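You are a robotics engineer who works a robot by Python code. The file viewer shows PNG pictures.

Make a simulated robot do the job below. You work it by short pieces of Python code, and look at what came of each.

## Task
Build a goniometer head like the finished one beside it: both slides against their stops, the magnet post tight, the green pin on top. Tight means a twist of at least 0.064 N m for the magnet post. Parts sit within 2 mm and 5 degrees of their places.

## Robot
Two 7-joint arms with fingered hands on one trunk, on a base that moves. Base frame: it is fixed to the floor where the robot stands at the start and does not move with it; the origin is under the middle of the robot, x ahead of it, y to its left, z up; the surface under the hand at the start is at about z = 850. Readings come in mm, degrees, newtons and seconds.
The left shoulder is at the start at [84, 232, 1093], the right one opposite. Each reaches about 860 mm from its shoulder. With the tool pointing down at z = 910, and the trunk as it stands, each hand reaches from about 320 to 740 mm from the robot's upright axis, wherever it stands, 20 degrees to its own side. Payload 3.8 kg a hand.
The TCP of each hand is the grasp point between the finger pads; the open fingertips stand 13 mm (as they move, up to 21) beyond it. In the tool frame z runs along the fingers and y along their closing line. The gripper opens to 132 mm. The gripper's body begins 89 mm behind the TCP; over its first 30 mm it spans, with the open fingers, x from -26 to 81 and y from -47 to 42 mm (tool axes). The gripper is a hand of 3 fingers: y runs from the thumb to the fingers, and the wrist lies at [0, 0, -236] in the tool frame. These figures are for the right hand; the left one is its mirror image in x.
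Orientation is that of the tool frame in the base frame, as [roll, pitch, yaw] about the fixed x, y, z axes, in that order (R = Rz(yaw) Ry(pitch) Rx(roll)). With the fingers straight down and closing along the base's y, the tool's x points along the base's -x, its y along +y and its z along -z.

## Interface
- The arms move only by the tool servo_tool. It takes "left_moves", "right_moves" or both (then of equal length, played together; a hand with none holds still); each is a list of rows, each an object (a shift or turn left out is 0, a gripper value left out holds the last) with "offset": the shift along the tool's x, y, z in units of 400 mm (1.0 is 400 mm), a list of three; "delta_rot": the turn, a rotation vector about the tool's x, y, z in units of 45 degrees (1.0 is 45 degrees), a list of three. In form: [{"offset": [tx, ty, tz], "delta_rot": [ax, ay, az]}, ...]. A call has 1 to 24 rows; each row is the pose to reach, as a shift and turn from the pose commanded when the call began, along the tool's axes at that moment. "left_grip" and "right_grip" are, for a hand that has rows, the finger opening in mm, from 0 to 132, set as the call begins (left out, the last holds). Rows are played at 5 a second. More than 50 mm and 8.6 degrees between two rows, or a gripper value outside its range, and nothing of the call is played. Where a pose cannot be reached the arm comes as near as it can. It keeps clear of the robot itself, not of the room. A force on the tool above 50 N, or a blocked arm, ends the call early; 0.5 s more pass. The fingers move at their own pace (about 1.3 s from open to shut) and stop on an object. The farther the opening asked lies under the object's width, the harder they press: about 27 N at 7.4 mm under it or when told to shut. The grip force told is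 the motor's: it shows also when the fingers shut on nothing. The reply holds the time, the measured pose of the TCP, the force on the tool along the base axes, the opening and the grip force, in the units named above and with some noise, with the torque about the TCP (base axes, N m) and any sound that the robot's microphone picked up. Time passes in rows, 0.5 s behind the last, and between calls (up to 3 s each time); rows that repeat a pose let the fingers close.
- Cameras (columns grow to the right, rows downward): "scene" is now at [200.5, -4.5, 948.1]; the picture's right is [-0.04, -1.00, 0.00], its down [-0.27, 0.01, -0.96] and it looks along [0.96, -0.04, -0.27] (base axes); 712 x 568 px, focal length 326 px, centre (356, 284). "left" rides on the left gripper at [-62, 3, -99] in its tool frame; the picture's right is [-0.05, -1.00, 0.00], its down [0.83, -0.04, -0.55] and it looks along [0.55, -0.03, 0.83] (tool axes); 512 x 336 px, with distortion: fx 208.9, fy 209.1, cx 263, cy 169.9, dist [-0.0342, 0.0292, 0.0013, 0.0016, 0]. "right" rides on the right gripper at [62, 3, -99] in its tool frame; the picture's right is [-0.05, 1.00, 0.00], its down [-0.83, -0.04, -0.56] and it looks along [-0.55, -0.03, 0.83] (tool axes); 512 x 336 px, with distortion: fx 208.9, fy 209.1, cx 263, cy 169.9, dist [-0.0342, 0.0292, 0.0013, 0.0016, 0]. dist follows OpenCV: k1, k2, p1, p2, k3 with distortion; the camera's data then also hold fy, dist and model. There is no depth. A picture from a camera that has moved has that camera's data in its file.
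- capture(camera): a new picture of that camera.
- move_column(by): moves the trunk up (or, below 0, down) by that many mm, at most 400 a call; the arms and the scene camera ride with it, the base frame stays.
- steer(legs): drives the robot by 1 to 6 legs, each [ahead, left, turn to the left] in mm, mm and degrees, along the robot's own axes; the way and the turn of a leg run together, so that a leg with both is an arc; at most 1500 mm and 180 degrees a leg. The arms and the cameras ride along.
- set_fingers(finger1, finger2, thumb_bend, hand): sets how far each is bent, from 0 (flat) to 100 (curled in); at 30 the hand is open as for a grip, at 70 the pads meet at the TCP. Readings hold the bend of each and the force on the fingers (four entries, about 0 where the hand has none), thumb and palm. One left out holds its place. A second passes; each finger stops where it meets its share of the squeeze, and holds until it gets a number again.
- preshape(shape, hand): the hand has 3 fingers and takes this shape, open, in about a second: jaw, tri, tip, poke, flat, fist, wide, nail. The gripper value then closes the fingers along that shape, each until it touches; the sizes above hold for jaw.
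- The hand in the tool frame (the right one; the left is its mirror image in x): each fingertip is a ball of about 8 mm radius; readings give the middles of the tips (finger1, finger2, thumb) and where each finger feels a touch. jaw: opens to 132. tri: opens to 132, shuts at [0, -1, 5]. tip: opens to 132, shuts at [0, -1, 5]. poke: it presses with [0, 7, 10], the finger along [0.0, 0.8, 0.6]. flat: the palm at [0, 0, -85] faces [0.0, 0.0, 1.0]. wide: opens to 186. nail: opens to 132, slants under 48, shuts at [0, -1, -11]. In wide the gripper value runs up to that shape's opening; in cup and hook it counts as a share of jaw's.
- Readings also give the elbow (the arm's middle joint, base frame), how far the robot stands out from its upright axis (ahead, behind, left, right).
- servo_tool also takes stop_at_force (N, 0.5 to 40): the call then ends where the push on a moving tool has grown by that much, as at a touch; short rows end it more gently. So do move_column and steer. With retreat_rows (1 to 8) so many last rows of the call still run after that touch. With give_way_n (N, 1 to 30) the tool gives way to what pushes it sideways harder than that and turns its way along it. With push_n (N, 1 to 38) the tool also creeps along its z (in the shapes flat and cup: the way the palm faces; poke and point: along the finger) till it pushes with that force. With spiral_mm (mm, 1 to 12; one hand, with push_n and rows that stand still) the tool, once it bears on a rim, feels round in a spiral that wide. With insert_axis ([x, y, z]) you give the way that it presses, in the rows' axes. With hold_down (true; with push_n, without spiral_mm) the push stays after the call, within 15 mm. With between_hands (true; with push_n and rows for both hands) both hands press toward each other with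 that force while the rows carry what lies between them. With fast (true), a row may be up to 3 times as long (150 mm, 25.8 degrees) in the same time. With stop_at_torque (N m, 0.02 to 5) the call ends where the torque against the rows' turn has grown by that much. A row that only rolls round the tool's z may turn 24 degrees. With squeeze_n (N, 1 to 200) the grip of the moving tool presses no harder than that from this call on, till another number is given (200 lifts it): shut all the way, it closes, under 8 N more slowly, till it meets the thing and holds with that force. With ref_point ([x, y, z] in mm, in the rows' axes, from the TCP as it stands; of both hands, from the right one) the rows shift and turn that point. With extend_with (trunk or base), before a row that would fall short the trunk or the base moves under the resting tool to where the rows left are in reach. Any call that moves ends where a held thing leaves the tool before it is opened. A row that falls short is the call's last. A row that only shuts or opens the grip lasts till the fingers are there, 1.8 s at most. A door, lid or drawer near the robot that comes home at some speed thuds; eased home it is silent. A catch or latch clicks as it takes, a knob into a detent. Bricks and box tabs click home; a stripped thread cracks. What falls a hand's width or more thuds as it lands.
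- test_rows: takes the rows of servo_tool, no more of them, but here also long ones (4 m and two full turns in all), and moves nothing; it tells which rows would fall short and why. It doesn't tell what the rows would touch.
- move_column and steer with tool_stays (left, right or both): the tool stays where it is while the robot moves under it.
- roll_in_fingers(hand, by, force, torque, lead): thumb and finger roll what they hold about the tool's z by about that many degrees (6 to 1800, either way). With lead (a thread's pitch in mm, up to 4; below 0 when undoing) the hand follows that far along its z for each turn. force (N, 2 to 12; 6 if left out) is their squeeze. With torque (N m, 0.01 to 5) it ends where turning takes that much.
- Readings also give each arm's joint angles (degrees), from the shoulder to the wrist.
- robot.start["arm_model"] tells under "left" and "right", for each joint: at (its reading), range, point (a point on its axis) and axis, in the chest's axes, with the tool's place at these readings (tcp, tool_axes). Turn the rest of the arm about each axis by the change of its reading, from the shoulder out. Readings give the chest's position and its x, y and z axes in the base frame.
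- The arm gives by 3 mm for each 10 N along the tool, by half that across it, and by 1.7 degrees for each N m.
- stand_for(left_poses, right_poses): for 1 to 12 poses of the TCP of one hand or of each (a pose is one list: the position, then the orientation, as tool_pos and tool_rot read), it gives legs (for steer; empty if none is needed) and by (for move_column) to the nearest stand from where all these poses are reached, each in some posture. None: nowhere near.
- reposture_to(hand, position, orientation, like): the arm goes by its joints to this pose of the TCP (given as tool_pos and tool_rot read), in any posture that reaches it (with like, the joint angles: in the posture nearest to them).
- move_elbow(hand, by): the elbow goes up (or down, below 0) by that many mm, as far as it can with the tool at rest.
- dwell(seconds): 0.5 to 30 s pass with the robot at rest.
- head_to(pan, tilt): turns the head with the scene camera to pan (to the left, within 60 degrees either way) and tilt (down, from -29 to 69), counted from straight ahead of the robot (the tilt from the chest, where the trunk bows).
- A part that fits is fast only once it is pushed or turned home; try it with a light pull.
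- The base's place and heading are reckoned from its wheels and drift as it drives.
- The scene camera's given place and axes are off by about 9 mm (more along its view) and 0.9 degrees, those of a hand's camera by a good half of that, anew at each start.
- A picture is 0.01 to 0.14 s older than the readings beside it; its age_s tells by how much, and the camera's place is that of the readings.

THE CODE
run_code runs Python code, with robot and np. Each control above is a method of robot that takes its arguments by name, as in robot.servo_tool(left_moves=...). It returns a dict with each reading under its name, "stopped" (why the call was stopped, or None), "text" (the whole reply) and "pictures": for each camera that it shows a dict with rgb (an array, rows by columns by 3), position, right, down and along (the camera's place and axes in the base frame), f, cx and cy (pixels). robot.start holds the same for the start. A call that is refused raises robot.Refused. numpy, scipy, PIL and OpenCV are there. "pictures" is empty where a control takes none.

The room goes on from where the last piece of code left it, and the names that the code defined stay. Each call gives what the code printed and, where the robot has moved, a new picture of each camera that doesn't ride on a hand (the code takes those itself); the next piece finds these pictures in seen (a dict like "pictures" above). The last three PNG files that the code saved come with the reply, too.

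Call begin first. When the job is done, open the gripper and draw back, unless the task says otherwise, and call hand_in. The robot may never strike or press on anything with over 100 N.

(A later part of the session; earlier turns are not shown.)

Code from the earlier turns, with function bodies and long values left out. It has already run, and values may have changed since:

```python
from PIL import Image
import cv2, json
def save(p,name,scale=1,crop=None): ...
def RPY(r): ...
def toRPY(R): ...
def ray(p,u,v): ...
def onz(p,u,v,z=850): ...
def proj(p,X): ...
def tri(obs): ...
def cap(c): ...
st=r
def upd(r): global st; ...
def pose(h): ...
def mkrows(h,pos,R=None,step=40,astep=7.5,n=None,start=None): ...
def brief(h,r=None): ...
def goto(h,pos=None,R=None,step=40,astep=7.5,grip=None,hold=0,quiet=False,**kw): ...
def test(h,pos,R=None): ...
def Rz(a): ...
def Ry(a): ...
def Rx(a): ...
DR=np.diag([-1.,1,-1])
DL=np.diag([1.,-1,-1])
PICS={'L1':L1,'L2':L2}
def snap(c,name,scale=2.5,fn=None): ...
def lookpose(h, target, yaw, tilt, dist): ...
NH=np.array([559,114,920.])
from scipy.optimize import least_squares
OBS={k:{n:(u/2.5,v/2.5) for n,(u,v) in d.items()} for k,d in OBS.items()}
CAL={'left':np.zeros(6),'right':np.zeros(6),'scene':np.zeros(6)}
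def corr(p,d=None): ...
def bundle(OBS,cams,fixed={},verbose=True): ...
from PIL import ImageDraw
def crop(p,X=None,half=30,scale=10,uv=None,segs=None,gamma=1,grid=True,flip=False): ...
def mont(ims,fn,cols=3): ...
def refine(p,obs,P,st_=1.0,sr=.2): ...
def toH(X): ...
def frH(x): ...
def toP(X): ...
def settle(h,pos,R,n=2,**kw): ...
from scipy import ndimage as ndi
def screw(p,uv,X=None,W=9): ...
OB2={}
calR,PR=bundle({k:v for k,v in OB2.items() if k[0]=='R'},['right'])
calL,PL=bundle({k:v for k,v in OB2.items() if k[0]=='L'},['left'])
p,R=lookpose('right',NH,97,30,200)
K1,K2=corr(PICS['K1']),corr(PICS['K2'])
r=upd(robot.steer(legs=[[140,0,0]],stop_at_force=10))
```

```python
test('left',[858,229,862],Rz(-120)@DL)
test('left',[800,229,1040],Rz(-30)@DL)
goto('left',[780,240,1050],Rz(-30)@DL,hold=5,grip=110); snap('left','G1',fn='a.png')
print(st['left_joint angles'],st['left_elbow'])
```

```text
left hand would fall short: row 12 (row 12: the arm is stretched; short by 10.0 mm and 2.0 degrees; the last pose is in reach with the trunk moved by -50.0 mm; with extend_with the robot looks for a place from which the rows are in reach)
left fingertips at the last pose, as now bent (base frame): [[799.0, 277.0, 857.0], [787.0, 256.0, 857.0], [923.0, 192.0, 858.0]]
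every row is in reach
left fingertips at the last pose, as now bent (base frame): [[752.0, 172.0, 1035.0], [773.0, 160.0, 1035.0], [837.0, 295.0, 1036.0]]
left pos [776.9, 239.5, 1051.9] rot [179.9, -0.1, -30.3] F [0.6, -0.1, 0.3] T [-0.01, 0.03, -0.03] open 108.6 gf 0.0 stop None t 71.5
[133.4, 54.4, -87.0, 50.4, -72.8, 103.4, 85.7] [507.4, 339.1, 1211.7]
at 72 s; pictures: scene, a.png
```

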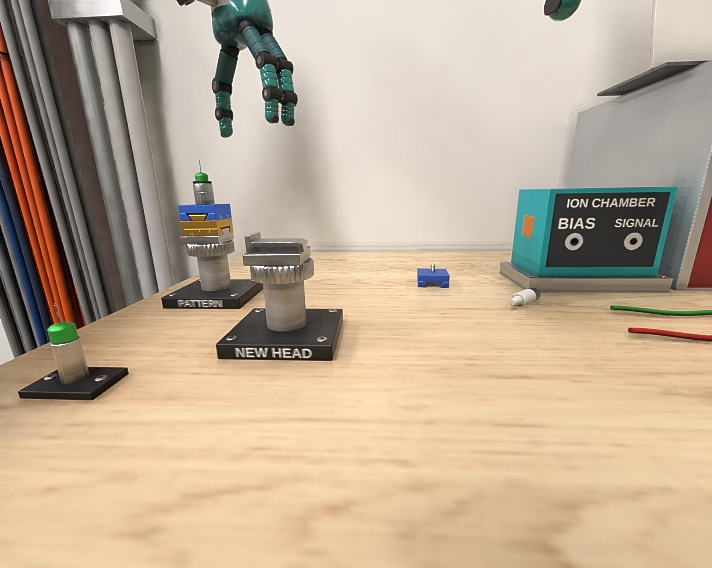

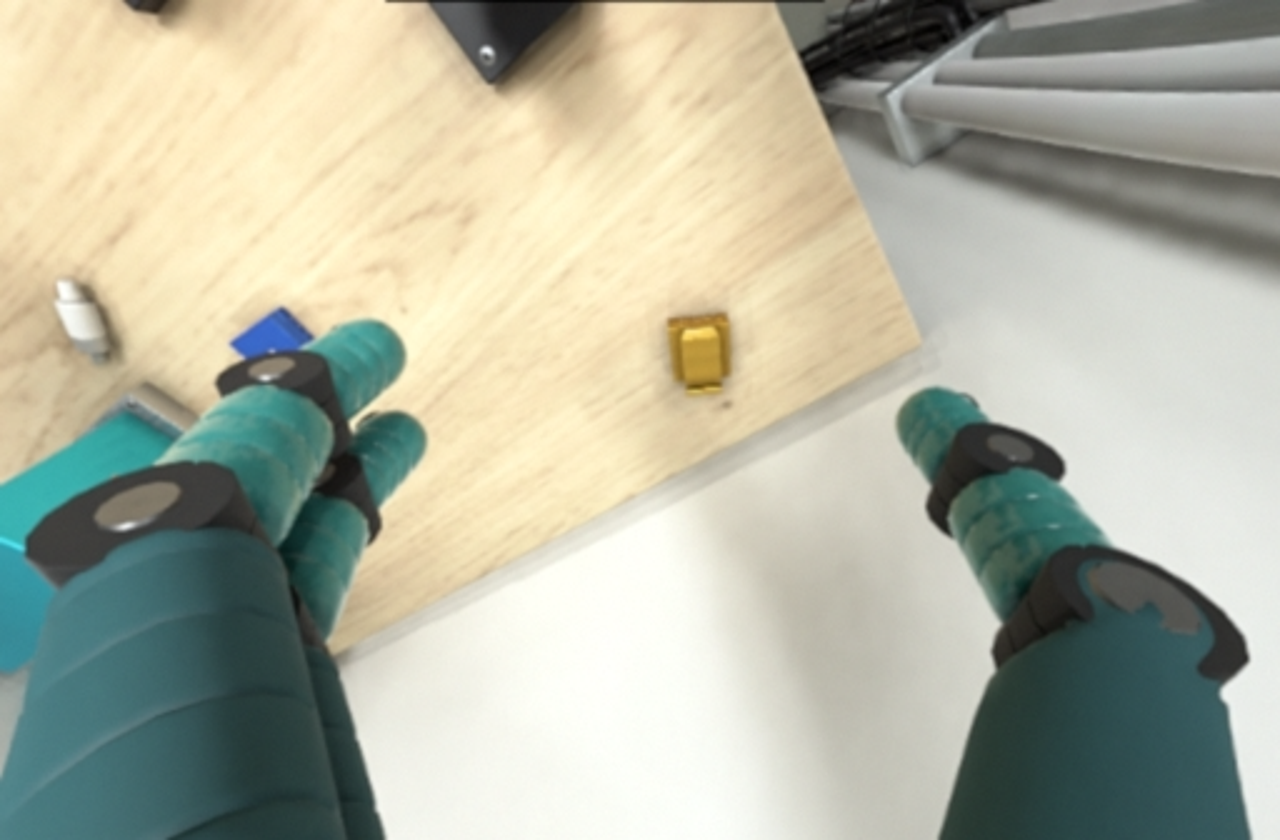

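```python
r=upd(robot.steer(legs=[[30,0,0]],stop_at_force=10)); brief('left'); print(st['robot x, y, heading'])
test('left',[858,229,860],Rz(-120)@DL)
G1=corr(PICS['G1']); print(onz(G1,700/2.5,352/2.5,868), 'wall',onz(G1,920/2.5,345/2.5,852),onz(G1,340/2.5,655/2.5,852))
goto('left',[825,245,950],Rz(-30)@DL,hold=7,grip=80); snap('left','G2',fn='a.png')
mont([crop(PICS['G2'],[858,229,862],half=40,scale=10)],'b.png')
print(st['left_joint angles'],st['left_elbow'])
```

```text
left pos [806.7, 239.1, 1053.1] rot [179.9, -0.1, -30.3] F [0.0, 0.4, -0.2] T [0.02, -0.02, 0.01] open 108.6 gf 0.0 stop None t 72.9
[168.9, 2.5, -0.0]
every row is in reach
left fingertips at the last pose, as now bent (base frame): [[810.0, 271.0, 855.0], [798.0, 250.0, 855.0], [914.0, 197.0, 856.0]]
[856.2  228.29 868.  ] wall [922.43 351.83 852.  ] [1005.54 -232.22  852.  ]
left pos [826.6, 244.1, 951.3] rot [179.9, -0.1, -30.3] F [0.4, 0.0, -0.5] T [0.03, 0.02, 0.0] open 79.4 gf 0.0 stop None t 75.0
[123.7, 54.8, -87.5, 54.8, -74.9, 93.0, 86.5] [547.6, 352.4, 1161.7]
at 75 s; pictures: scene, a.png, b.png
```

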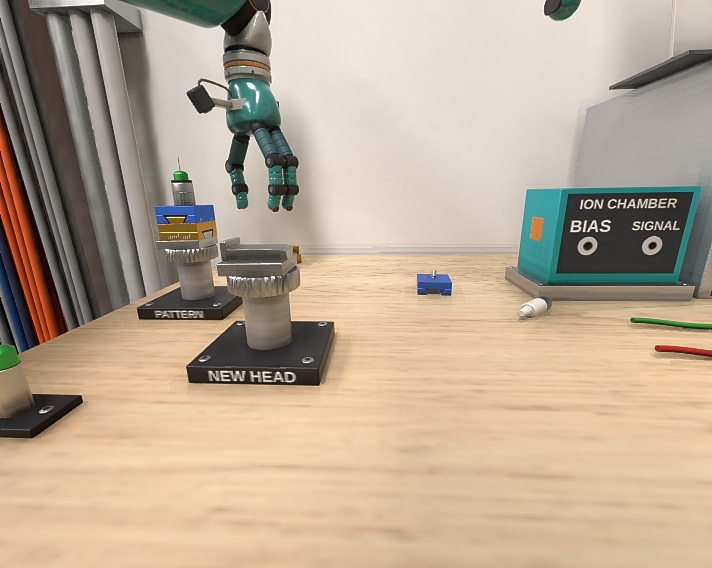

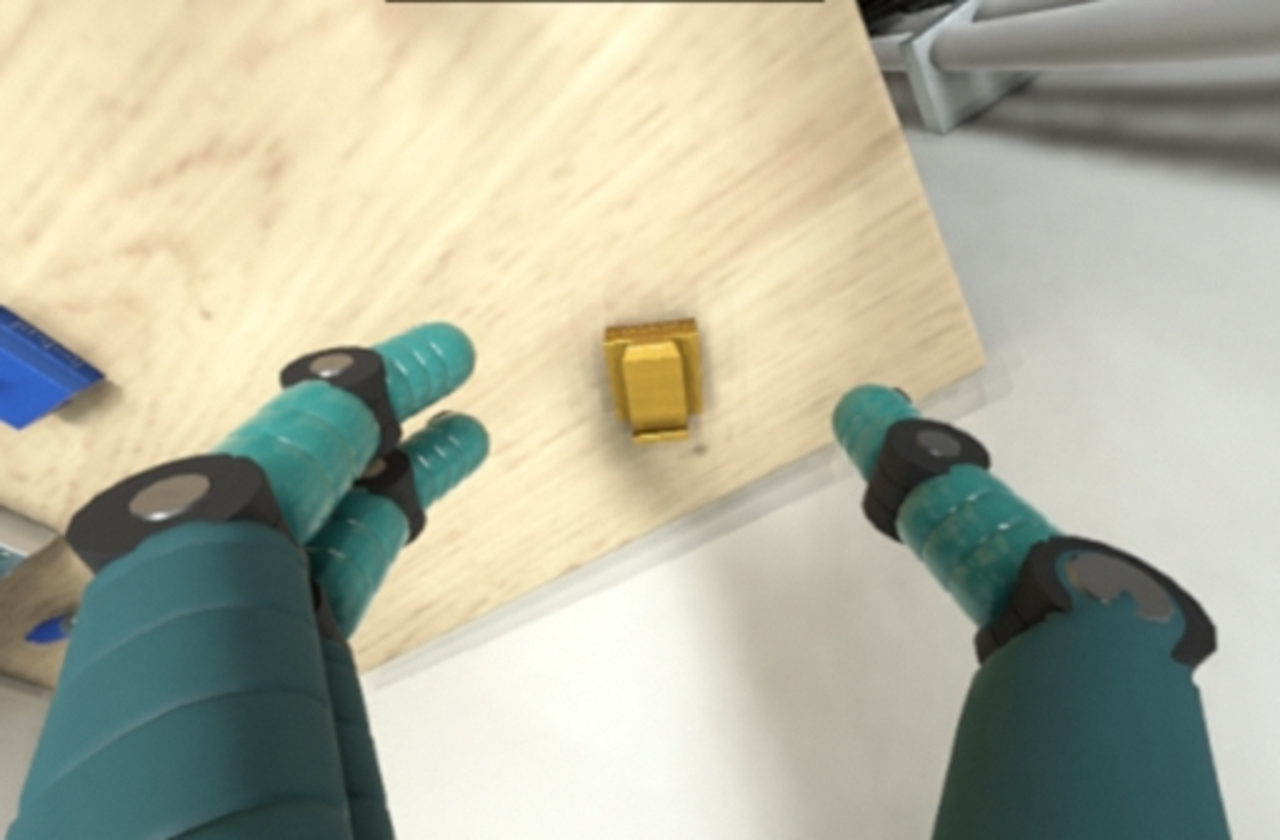

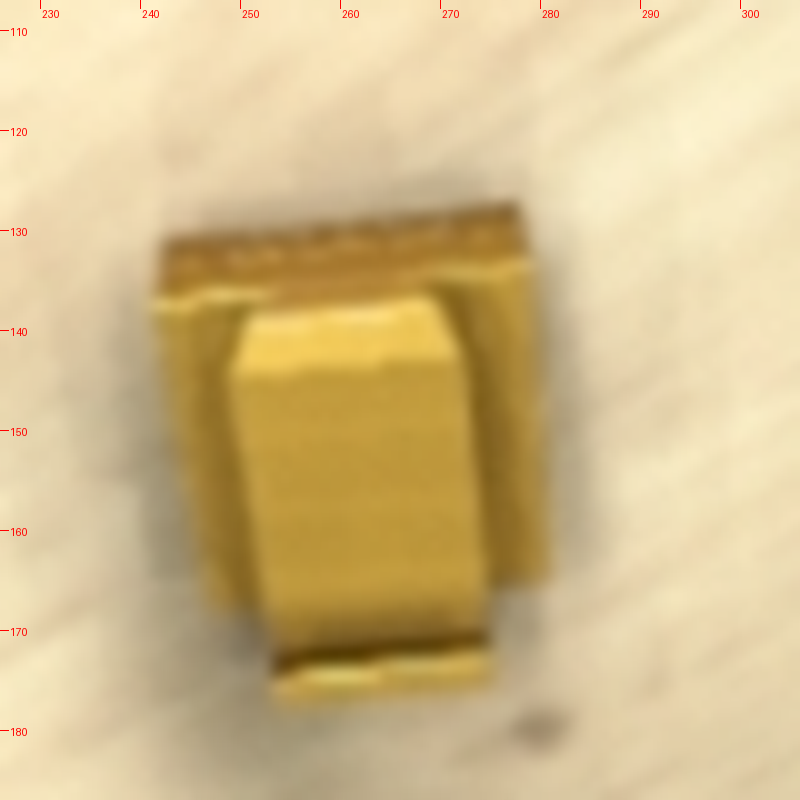

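```python
G2=corr(PICS['G2'])
for n,(u,v,z) in dict(bl=(242.2,130.5,852),br=(278,127,852),tl=(241.3,137,868),tr=(279.5,133,868),fl=(246.6,168.5,868),fr=(281.2,165,868)).items(): print(n,onz(G2,u,v,z))
goto('left',[830,250,960],Rz(-75)@DL,hold=7,grip=70); snap('left','G3')
goto('left',[862,245,930],Rz(-118)@DL,hold=7); snap('left','G4',fn='a.png')
mont([crop(PICS[k],[858,229,862],half=40,scale=9) for k in ['G3','G4']],'b.png')
print(st['left_joint angles'],st['left_elbow'],st['left_fingertips'])
```

```text
bl [834.69 214.04 852.  ]
br [847.77 247.96 852.  ]
tl [834.47 214.6  868.  ]
tr [847.22 248.61 868.  ]
fl [868.29 201.33 868.  ]
fr [880.79 235.37 868.  ]
left pos [830.1, 252.1, 958.8] rot [-179.9, 0.1, -74.7] F [0.0, 0.1, -0.3] T [0.04, 0.0, 0.01] open 68.7 gf 0.0 stop None t 77.7
left pos [859.3, 243.5, 928.6] rot [180.0, 0.0, -117.9] F [0.6, -0.7, -1.0] T [0.02, -0.02, 0.02] open 68.7 gf 0.0 stop None t 80.4
[120.4, 44.6, -83.2, 35.4, -80.0, 94.5, -10.5] [566.4, 304.0, 1136.1] [[-12.0, 41.7, 5.1], [12.3, 41.9, 5.9], [0.2, -44.3, 4.2]]
at 80 s; pictures: scene, a.png, b.png
```

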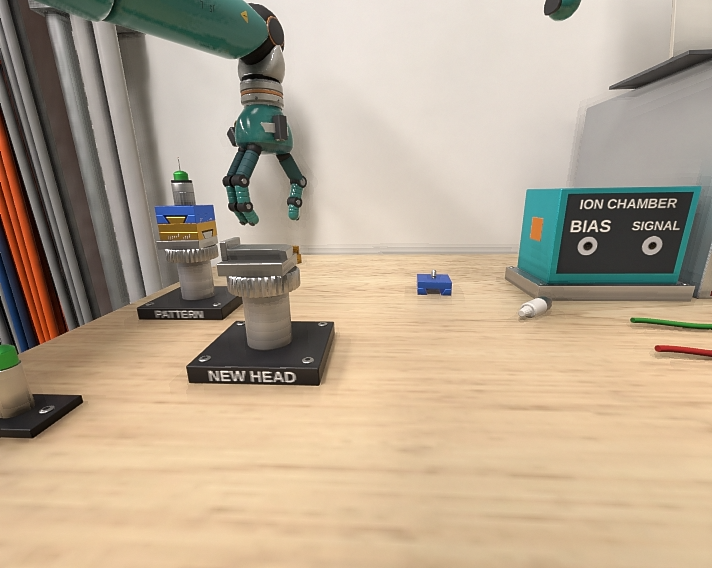

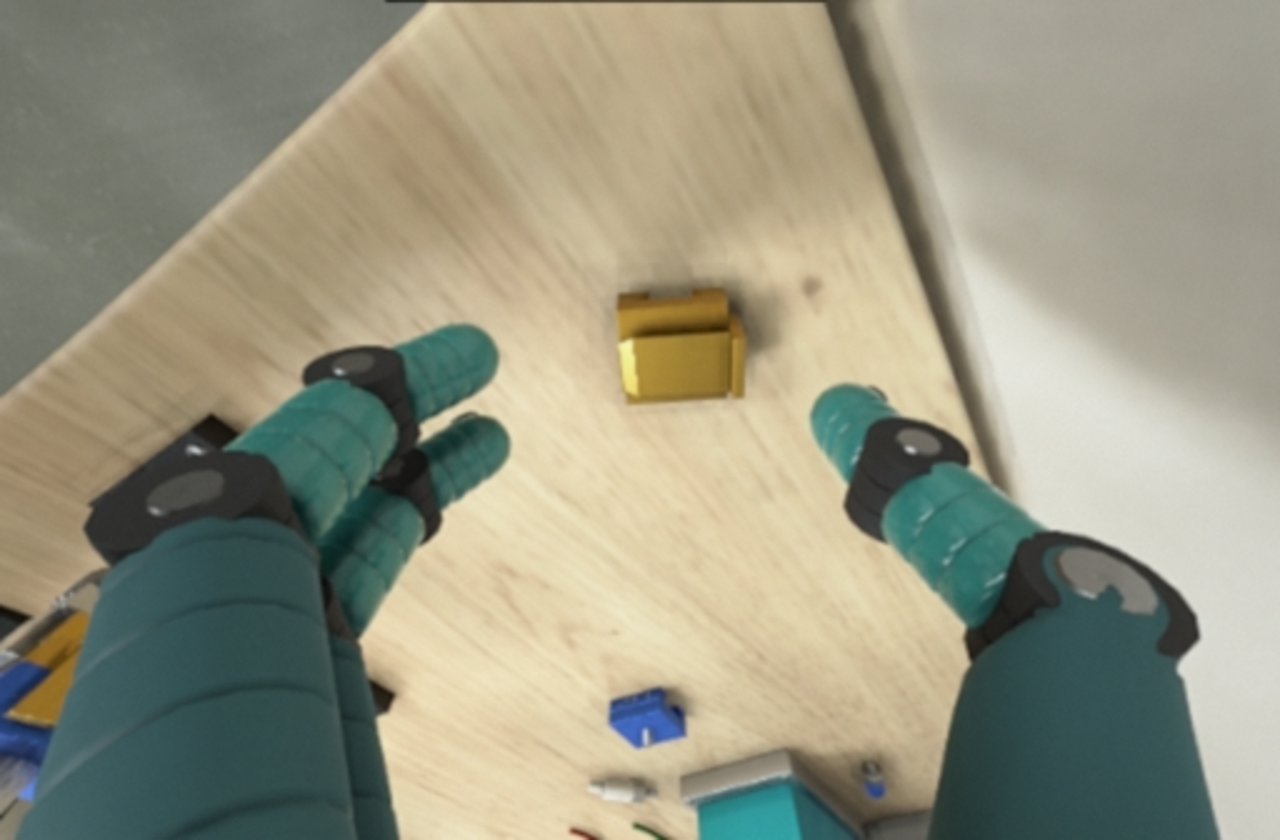

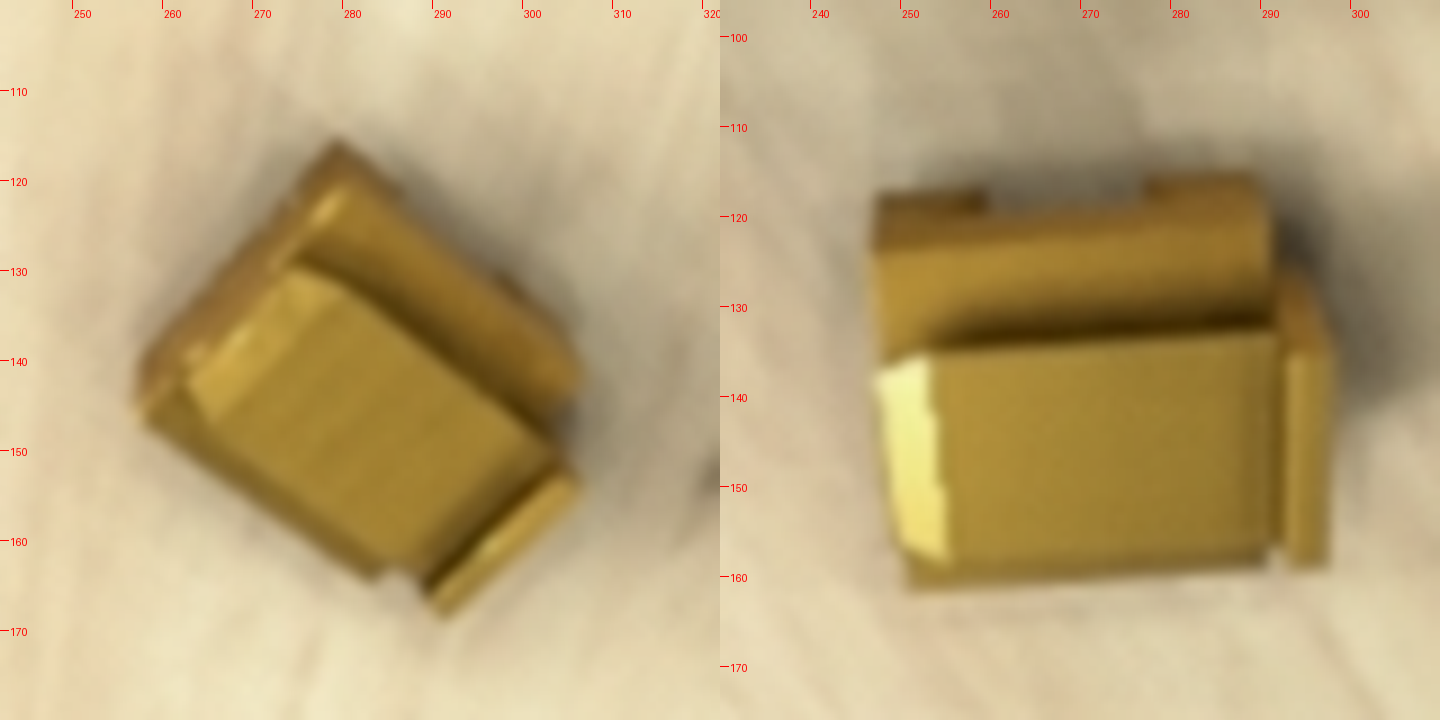

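```python
GO=dict(G4=dict(bmp=(247.2,117.3),bpp=(289.4,115.1),tmp=(246.8,123.9),tpp=(291.3,120.7),tmm=(250.9,161.8),tpm=(290.9,159.3),sp=(298.3,134.7),sm=(297.7,159.2)),
G3=dict(bmp=(279.4,115.4),tmp=(280.6,120.3),tmm=(257,146.4),tpp=(307.3,141.7),tpm=(283.6,164.8),sp=(306.8,154.1),sm=(291.4,168.9)),
G2=dict(bmm=(242.2,130.5),bmp=(278,127),tmm=(241.3,137),tmp=(279.5,133),tpm=(246.6,168.5),tpp=(281.2,165),sm=(253.3,177.8),sp=(275.6,175.6)))
for n in ['bmp','tmp','tmm','tpp','tpm','sp','sm']:
    X,e=tri([(corr(PICS[k]),*d[n]) for k,d in GO.items() if n in d]); print(n,X,np.abs(e).max())
def goldpts(h=14,hs=26,w=18):
    s={'m':-1,'p':1}; M={}
    for l,z in (('b',0),('t',h)):
        for a in 'mp':
            for b in 'mp': M[l+a+b]=np.array([s[a]*w,s[b]*w,z])
    M['sp']=np.array([w+4,10.5,hs]);M['sm']=np.array([w+4,-10.5,hs]); return M
def f(x):
    M=goldpts(x[4],x[5],x[6]); out=[]
    for k,d in GO.items():
        q=corr(PICS[k])
        for n,uv in d.items(): out+=list(proj(q,Rz(x[3])@M[n]+x[:3])[0]-uv)
    return np.array(out)
s=least_squares(f,[858,225,852,-21,14,26,18]); print(s.x,np.sqrt((s.fun**2).mean())); print(s.fun.reshape(-1,2).T)
# fingertip overlay
def balls(p,h,tips,im=None,sc=2.5):
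    q=corr(p); t,Rt=p['tool']
    if im is None: im=Image.fromarray(p['rgb']).resize((int(p['rgb'].shape[1]*sc),int(p['rgb'].shape[0]*sc)),Image.LANCZOS)
    d=ImageDraw.Draw(im)
    for tp in tips:
        X=t+Rt@np.array(tp); v=X-q['position']; v/=np.linalg.norm(v); e1=np.cross(v,q['down']);e1/=np.linalg.norm(e1);e2=np.cross(v,e1)
        c=proj(q,np.array([X+8*(np.cos(a)*e1+np.sin(a)*e2) for a in np.linspace(0,6.29,40)]))*sc
        d.line([tuple(x) for x in c],fill='red')
    return im
balls(PICS['G4'],'left',st['left_fingertips'],sc=4).crop((600,400,1500,900)).save('a.png')
```

```text
bmp [846.64 249.74 855.46] 1.4
tmp [846.8  249.86 869.54] 1.3
tmm [834.09 216.5  869.76] 1.4
tpp [880.18 237.16 869.22] 1.6
tpm [867.61 203.84 869.64] 1.8
sp [881.31 229.4  881.04] 1.3
sm [873.73 208.52 880.94] 1.5
[856.89 226.84 856.01 -20.51  13.7   25.32  17.86] 1.023536684338756
[[ 0.8   0.65  0.33  0.77  0.72  0.87  0.84  0.77 -1.49 -1.67 -1.62 -1.73
  -2.02 -1.65 -1.09  1.32  1.42  1.18  0.97  1.59  1.49  2.18  0.89]
 [ 0.4  -0.41 -0.04 -0.01 -0.09 -0.18  0.45 -0.6   0.51  0.73  0.82  0.87
   0.98  1.5   0.54  0.02 -0.33 -0.47 -0.48 -0.66 -0.48 -0.82 -0.58]]
at 80 s; pictures: a.png
```

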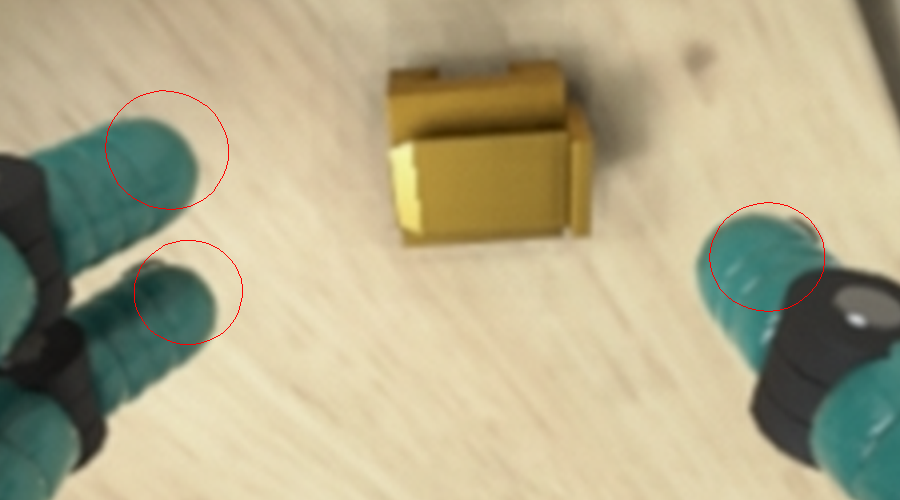

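```python
upd(robot.dwell(seconds=2)); brief('left')
MOUNT={}
for h in ('left','right'):
    p=cap(h); t,Rt=pose(h); M=np.stack([p['right'],p['down'],p['along']],1)
    MOUNT[h]=(Rt.T@(p['position']-t),Rt.T@M); print(h,MOUNT[h][0],np.round(MOUNT[h][1],4).tolist())
goto('left',[864,245,915],Rz(-110.5)@DL,hold=0)
for i in range(6):
    upd(robot.dwell(seconds=.5)); print(st['time'],st['left_tool_pos'],st['left_tool_rot'],st['chest position'],st['robot x, y, heading'])
p=snap('left','G5'); p['tips']=st['left_fingertips']
balls(p,'left',st['left_fingertips'],sc=4).crop((600,400,1500,900)).save('a.png')
```

```text
left pos [859.3, 243.5, 928.5] rot [180.0, 0.0, -117.9] F [0.9, -0.2, -1.1] T [-0.01, 0.01, 0.0] open 68.7 gf 0.1 stop None t 82.4
left [ -61.5     4.39 -100.9 ] [[-0.051, 0.8311, 0.5538], [-0.9987, -0.0419, -0.029], [-0.0009, -0.5545, 0.8321]]
right [ 62.49   3.19 -96.88] [[-0.0488, -0.829, -0.5572], [0.9988, -0.0401, -0.0278], [0.0008, -0.558, 0.8299]]
left pos [865.6, 243.1, 915.0] rot [180.0, 0.0, -110.4] F [0.0, -0.9, -0.2] T [-0.01, 0.02, -0.01] open 68.7 gf 0.2 stop None t 83.2
83.8 [865.7, 242.8, 914.7] [180.0, 0.0, -110.5] [207.0, 0.9, 1078.5] [169.1, 2.5, -0.0]
84.3 [865.7, 242.9, 914.7] [180.0, 0.0, -110.5] [207.0, 0.9, 1078.5] [169.1, 2.5, -0.0]
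84.8 [865.8, 242.9, 914.8] [180.0, 0.0, -110.5] [207.0, 0.9, 1078.5] [169.1, 2.5, -0.0]
85.3 [865.7, 242.9, 914.7] [180.0, 0.0, -110.5] [207.0, 0.9, 1078.5] [169.1, 2.5, -0.0]
85.8 [865.7, 242.9, 914.7] [180.0, 0.0, -110.5] [207.0, 0.9, 1078.5] [169.1, 2.5, -0.0]
86.3 [865.7, 242.9, 914.7] [180.0, 0.0, -110.5] [207.0, 0.9, 1078.5] [169.1, 2.5, -0.0]
at 86 s; pictures: scene, a.png
```

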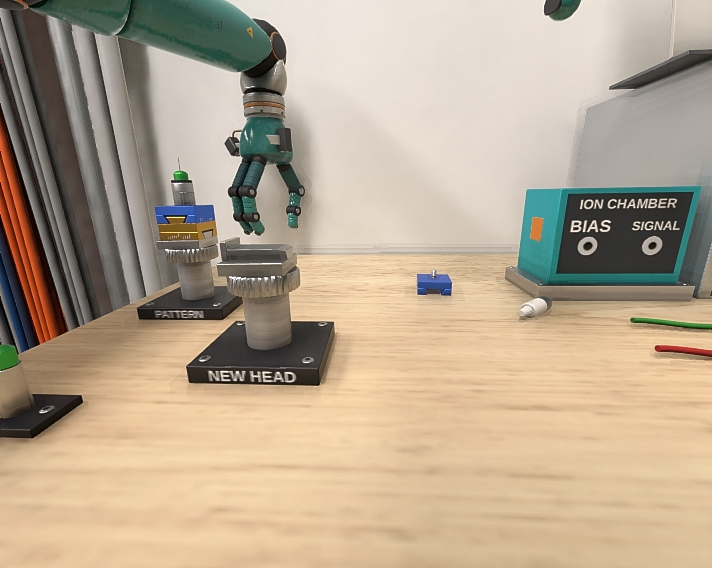

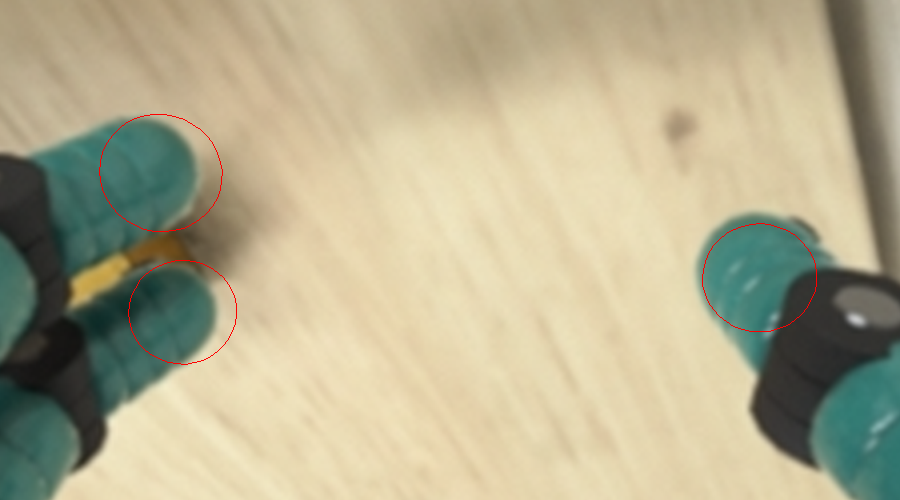

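```python
save(PICS['G5'],'a.png',2.5)
print(st['text'])
goto('left',[850,245,970],Rz(-110.5)@DL,hold=3)
upd(robot.dwell(seconds=.5))
snap('left','G6',fn='b.png')
```

```text
time: 86.3
left_tool_pos: [865.7, 242.9, 914.7]
left_tool_rot: [180.0, 0.0, -110.5]
left_wrist_force: [0.0, -0.4, 0.8]
left_mean force: [0.05, -0.07, -0.33]
left_torque: [0.02, 0.0, 0.0]
left_opening: 68.7
left_finger_force: 0.2
left_shape: jaw
left_bend: [49.0, 49.0, 49.0]
left_finger forces: [0.0, 0.0, 0.0, 0.1, 0.0, 0.1]
left_fingertips: [[-12.0, 41.7, 5.1], [12.3, 41.9, 5.9], [0.2, -44.3, 4.2]]
left_joint angles: [119.4, 42.3, -83.5, 31.2, -80.1, 93.3, -5.4]
left_elbow: [568.8, 293.8, 1127.4]
right_tool_pos: [617.0, -122.3, 1058.8]
right_tool_rot: [179.8, -0.1, -150.4]
right_wrist_force: [-0.2, -0.1, -0.6]
right_mean force: [0.04, -0.05, 0.2]
right_torque: [-0.02, 0.02, 0.04]
right_opening: 132.1
right_finger_force: 0.0
right_shape: jaw
right_bend: [30.0, 30.0, 30.0]
right_finger forces: [0.1, 0.0, 0.1, 0.0, 0.0, 0.0]
right_fingertips: [[12.2, 73.4, 5.4], [-11.9, 74.0, 5.3], [0.3, -74.7, 4.7]]
right_joint angles: [147.2, 65.9, -91.2, 103.8, -57.2, 92.2, 127.6]
right_elbow: [479.6, -384.4, 1266.8]
trunk travel left (down, up): [-378.0, 104.0]
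robot x, y, heading: [169.1, 2.5, -0.0]
stands out: [770.0, 280.0, 358.0, 454.0]
chest position: [207.0, 0.9, 1078.5]
chest axes: [[0.8952, -0.0018, -0.4457], [0.0021, 1.0, 0.0], [0.4457, -0.0009, 0.8952]]
head pan, tilt: [10.1, 15.0]
left pos [849.0, 246.4, 973.0] rot [180.0, 0.0, -110.5] F [-0.2, 0.4, 0.0] T [0.0, -0.01, 0.0] open 68.7 gf 0.1 stop None t 87.4
at 88 s; pictures: scene, a.png, b.png
```

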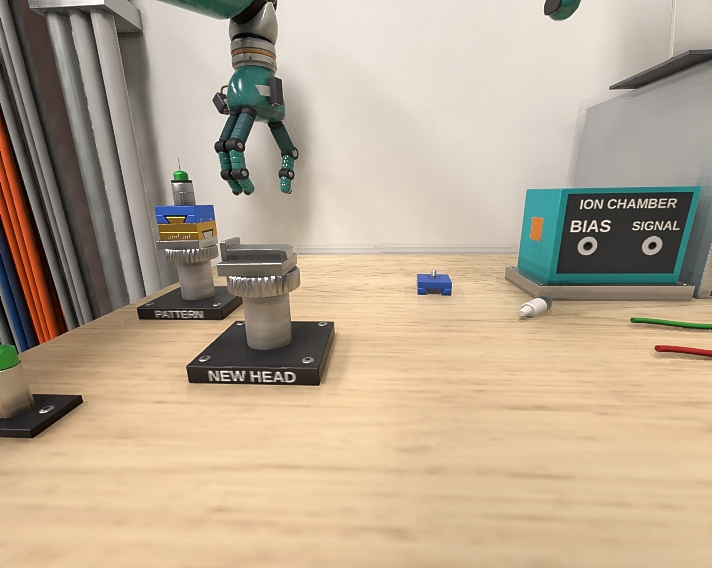

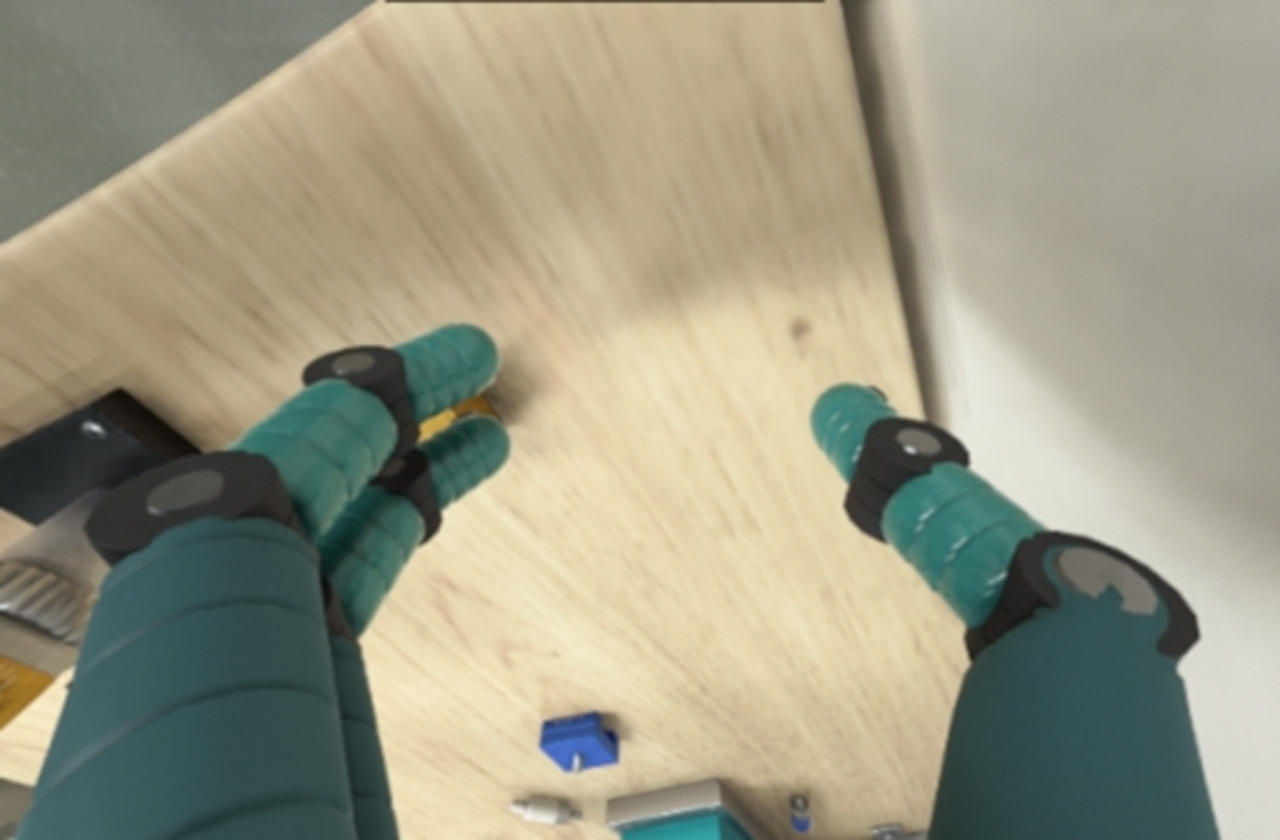

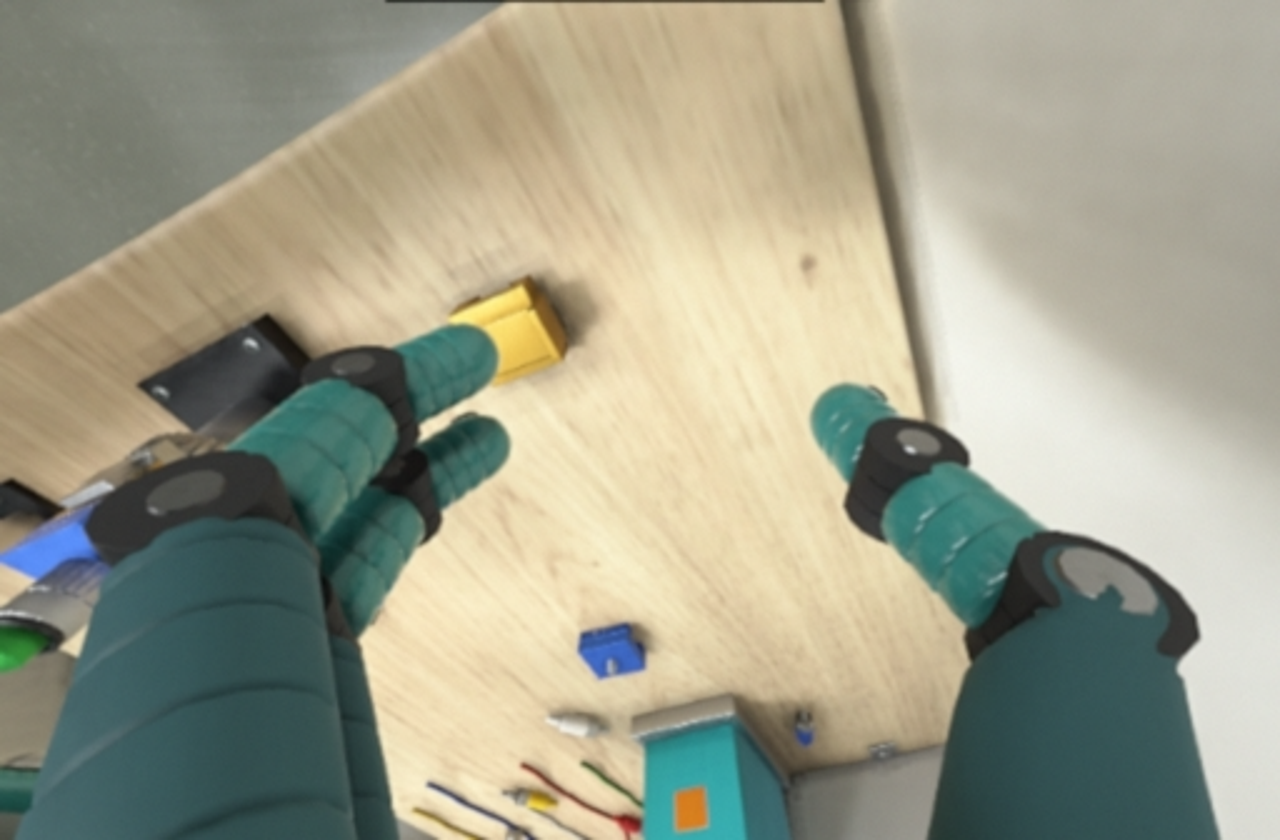

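```python
g=onz(corr(PICS['G6']),508/2.5,335/2.5,872); print(g)
goto('left',[g[0]+2,g[1]+15,935],Rz(-90)@DL,hold=3); upd(robot.dwell(seconds=.5))
snap('left','G7',fn='a.png')
def imshift(p,q,box):
    a=cv2.cvtColor(p['rgb'],cv2.COLOR_RGB2GRAY).astype(np.float32); b=cv2.cvtColor(q['rgb'],cv2.COLOR_RGB2GRAY).astype(np.float32)
    x0,y0,x1,y1=box; W=np.array([[1,0,x0],[0,1,y0]],np.float32)
    cc,W=cv2.findTransformECC(a[y0:y1,x0:x1],b,W,cv2.MOTION_TRANSLATION,(3,100,1e-5),None,3)
    return W[:,2]-[x0,y0]
ref=PICS['G7']; X=np.array([g[0],g[1],872]); c=proj(corr(ref),X)[0]; box=(int(c[0])-35,int(c[1])-35,int(c[0])+35,int(c[1])+35)
t0=np.array(st['left_tool_pos'])
cum=np.zeros(3)
for d in ([0,0,0],[0,1,0],[0,1,0],[1,0,0],[1,0,0],[0,-2,0],[-2,0,0],[0,0,-10],[0,0,10]):
    upd(robot.servo_tool(left_moves=[dict(offset=list(np.array(d)/400))]*3)); upd(robot.dwell(seconds=.5)); p=cap('left'); p['cam']='left'
    cum+=ref['tool'][1]@d
    pc=dict(ref);pc['position']=ref['position']+cum
    print(d,'cmd',cum,'read',np.array(st['left_tool_pos'])-t0,'cam',p['position']-ref['position'],'| px seen',imshift(ref,p,box),'by cam',proj(corr(p),X)[0]-c,'by cmd',proj(corr(pc),X)[0]-c)
```

```text
[782.03 240.74 872.  ]
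left pos [785.1, 255.9, 932.6] rot [-179.9, -0.1, -90.1] F [0.6, -0.3, 0.8] T [-0.04, 0.04, 0.02] open 69.3 gf 0.1 stop None t 89.3
[0, 0, 0] cmd [0. 0. 0.] read [ 0.1 -0.1  0.1] cam [ 0.1 -0.1  0. ] | px seen [-0.03 -0.07] by cam [-0.11 -0.1 ] by cmd [0. 0.]
[0, 1, 0] cmd [-1.  0.  0.] read [-2.2  0.1  1.4] cam [-0.7  0.6 -0.2] | px seen [ 1.03 -0.2 ] by cam [0.95 0.95] by cmd [1.18 0.06]
[0, 1, 0] cmd [-2.  0.  0.] read [-2.2  0.   1.4] cam [-0.7  0.5 -0.2] | px seen [ 1.09 -0.28] by cam [0.97 0.84] by cmd [2.37 0.12]
[1, 0, 0] cmd [-2. -1.  0.] read [-2.2  0.   1.4] cam [-0.7  0.5 -0.2] | px seen [ 1.07 -0.24] by cam [0.97 0.84] by cmd [ 2.44 -0.95]
[1, 0, 0] cmd [-2. -2.  0.] read [-1.2 -1.   0.6] cam [-0.6 -1.5  0.1] | px seen [ 0.98 -1.34] by cam [ 0.71 -1.81] by cmd [ 2.51 -2.02]
[0, -2, 0] cmd [-0. -2.  0.] read [-1.2 -2.   0.9] cam [ 0.8 -1.7  0. ] | px seen [-0.07 -1.22] by cam [-0.84 -1.8 ] by cmd [ 0.13 -2.14]
[-2, 0, 0] cmd [0. 0. 0.] read [-0.9 -0.7  1.4] cam [ 1.6 -0.1  0.7] | px seen [-1.05  0.04] by cam [-1.71 -0.55] by cmd [0. 0.]
[0, 0, -10] cmd [ 0.    0.02 10.  ] read [-0.9  1.  10.1] cam [0.1 0.3 9.4] | px seen [-0.27 -3.7 ] by cam [-0.16 -4.75] by cmd [-0.01 -5.18]
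[0, 0, 10] cmd [0. 0. 0.] read [0.1 0.7 0.6] cam [1.8 0.7 0.9] | px seen [-1.85  0.69] by cam [-2.13  0.24] by cmd [0. 0.]
at 101 s; pictures: scene, a.png
```

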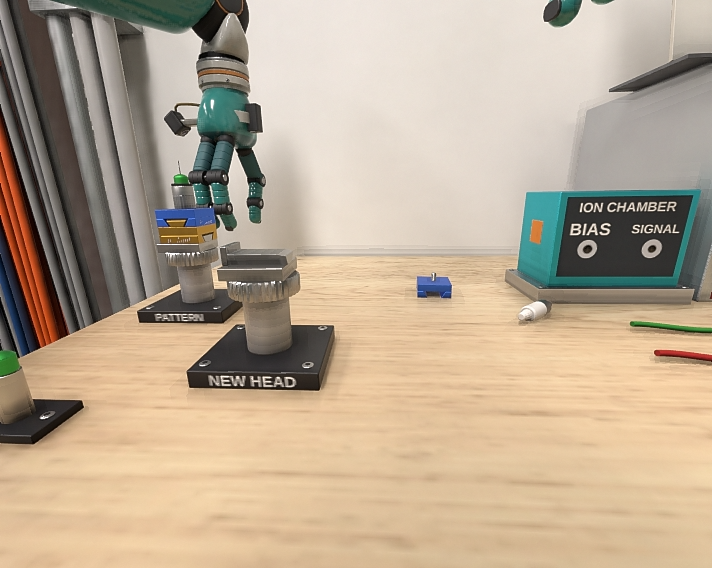

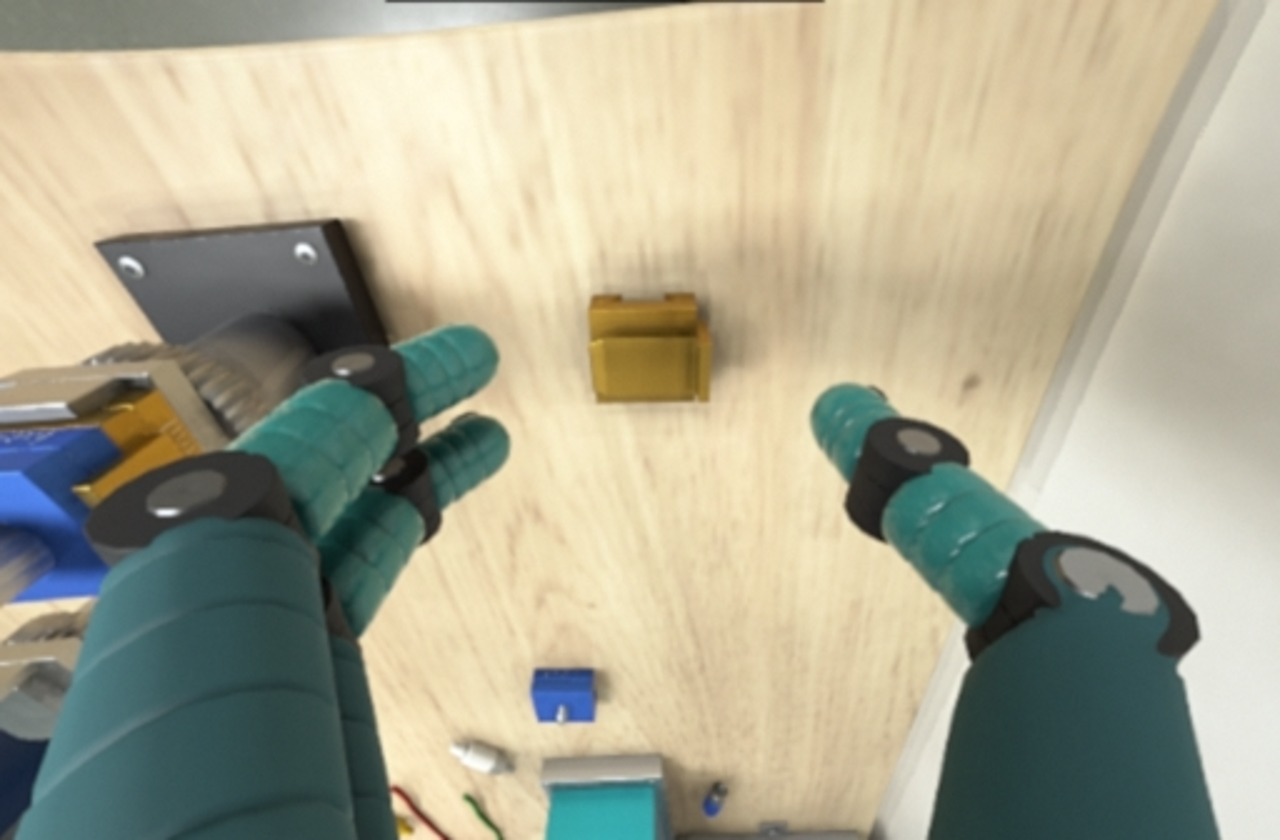

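```python
def onplane(q,uv,X0,n):
    o,d=ray(q,*uv); return o+d*((X0-o)@n)/(d@n)
g0=s.x[:3]; Rg=Rz(s.x[3])
G4=corr(PICS['G4'])
for uv in [(296.1,126),(298.3,134.7)]:
    print(Rg.T@(onplane(G4,uv,g0+Rg@[0,10.5,0],Rg[:,1])-g0))
def snap(c,name,scale=2.5,fn=None,wait=0):
    if wait: upd(robot.dwell(seconds=wait))
    p=cap(c); p['cam']=c; PICS[name]=p
    if c!='scene':
        M=np.stack([p['right'],p['down'],p['along']],1); Rt=M@MOUNT[c][1].T
        p['tool']=(p['position']-Rt@CM[c],Rt); p['tips']=st[c+'_fingertips']
    if fn: save(p,fn,scale)
    return p
CM={'left':np.array([-62,3,-99.]),'right':np.array([62,3,-99.])}
goto('left',[784,250,905],Rz(-88)@DL,hold=3)
p=snap('left','G8',wait=.5)
balls(p,'left',p['tips'],sc=4).crop((600,400,1500,900)).save('a.png')
mont([crop(PICS[k],[782,241,866],half=40,scale=9) for k in ['G7','G8']],'b.png')
```

```text
[22.03 10.5   7.53]
[21.35 10.5  24.44]
left pos [782.6, 250.7, 909.1] rot [179.9, -0.2, -88.0] F [-0.1, 0.5, -0.6] T [-0.02, 0.02, 0.03] open 69.3 gf 0.0 stop None t 101.4
at 102 s; pictures: scene, a.png, b.png
```

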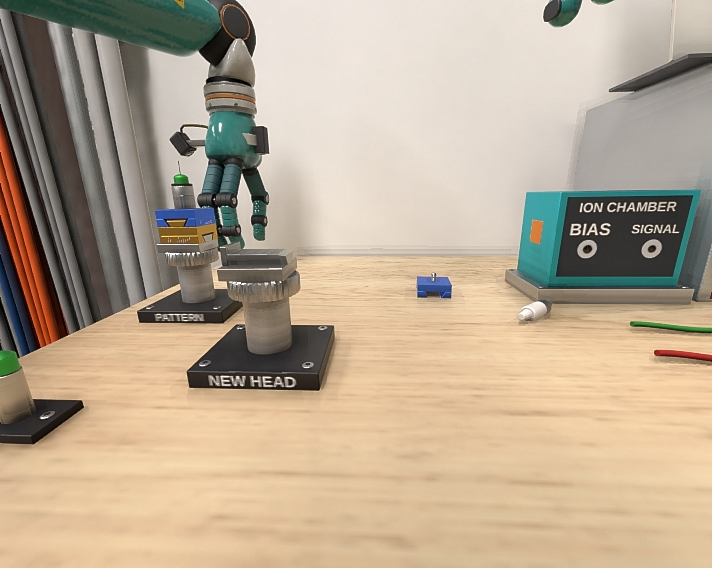

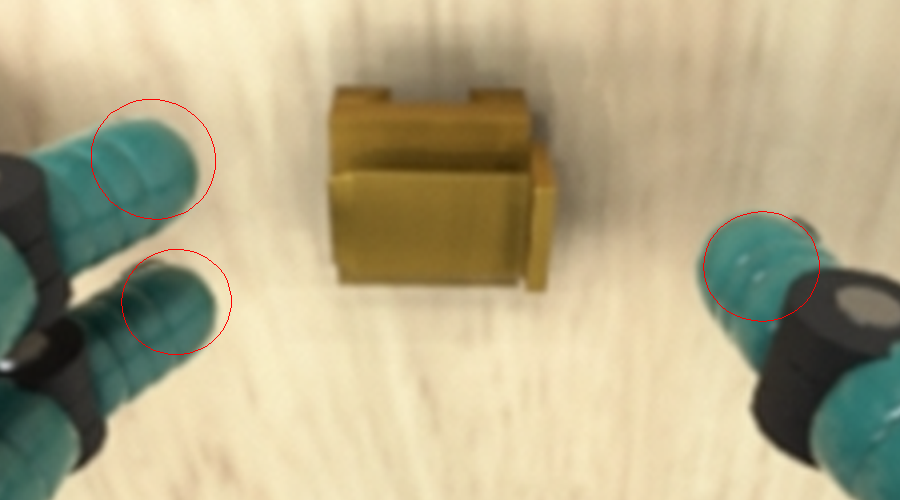

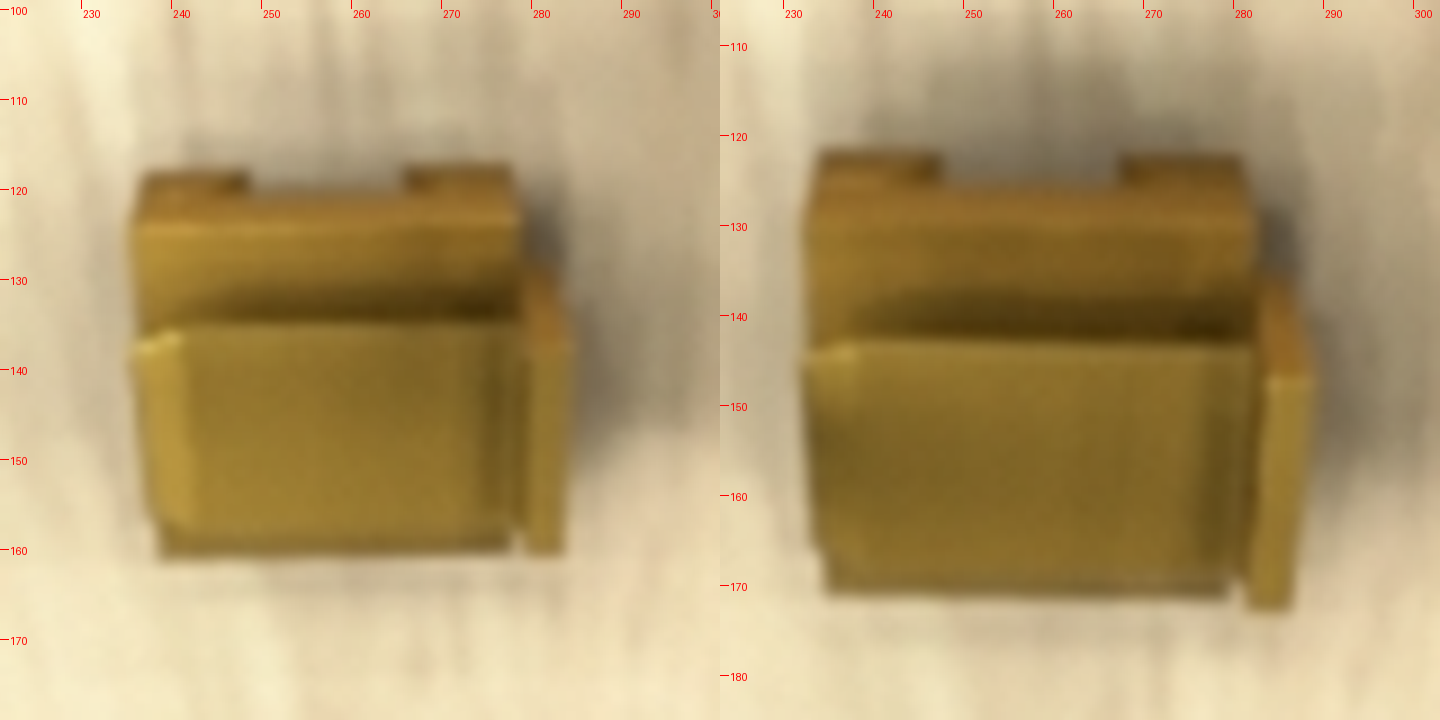

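```python
def fitpose(obs,M,x0,zprior=None,full=False):
    def f(x):
        R=Rz(x[3])@(Ry(x[4])@Rx(x[5]) if full else np.eye(3)); out=[]
        for k,d in obs.items():
            q=corr(PICS[k]) if isinstance(k,str) else k
            for n,uv in d.items(): out+=list(proj(q,R@M[n]+x[:3])[0]-uv)
        if zprior is not None: out.append((x[2]-zprior)*2)
        return np.array(out)
    s=least_squares(f,list(x0)+([0,0] if full else [])); print('fit',s.x,'rms',np.sqrt((s.fun**2).mean()).round(2)); return s.x
GM=goldpts()
GO2=dict(G8=dict(bmp=(233.9,121.7),bpp=(280.9,122.2),tmp=(232.3,129.7),tpp=(282.3,130.1),tmm=(234.6,171.4),tpm=(279.4,171.8),sp=(289.1,146.9),sm=(286.7,172.9)),
G7=dict(bmp=(236.7,118.1),bpp=(278,117.1),tmp=(235.7,124.6),tpp=(278.9,123.6),tmm=(238.6,161.4),tpm=(277.9,160.8),sp=(284.9,137.7),sm=(283.9,160.9)))
for k in GO2: fitpose({k:GO2[k]},GM,[782,241,852,0])
gx=fitpose(GO2,GM,[782,241,852,0])
Rg=Rz(gx[3]); tp=gx[:3]+Rg@[1,0,0]
RG=Rz(gx[3]-90)@DL
goto('left',[tp[0],tp[1],885],RG,hold=2,grip=62)
goto('left',[tp[0],tp[1],878],RG,hold=2)
p=snap('left','G9',wait=.5); balls(p,'left',p['tips'],sc=4).crop((600,400,1500,900)).save('a.png')
print(st['left_fingertips'])
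```

```text
fit [778.09 236.09 853.72   4.55] rms 0.28
fit [779.26 237.3  853.94   4.26] rms 0.22
fit [778.6  236.56 853.7    4.42] rms 0.74
left pos [780.5, 235.7, 882.0] rot [179.9, 0.4, -85.6] F [0.4, -0.7, 1.1] T [-0.02, 0.01, -0.01] open 61.4 gf 0.1 stop None t 103.0
left pos [780.1, 236.6, 877.7] rot [179.9, -0.1, -85.5] F [-0.3, 1.1, 0.3] T [0.01, -0.01, 0.01] open 61.7 gf 0.0 stop None t 103.6
[[-11.8, 38.6, 5.1], [12.3, 39.0, 5.3], [-0.2, -39.9, 4.5]]
at 104 s; pictures: scene, a.png
```

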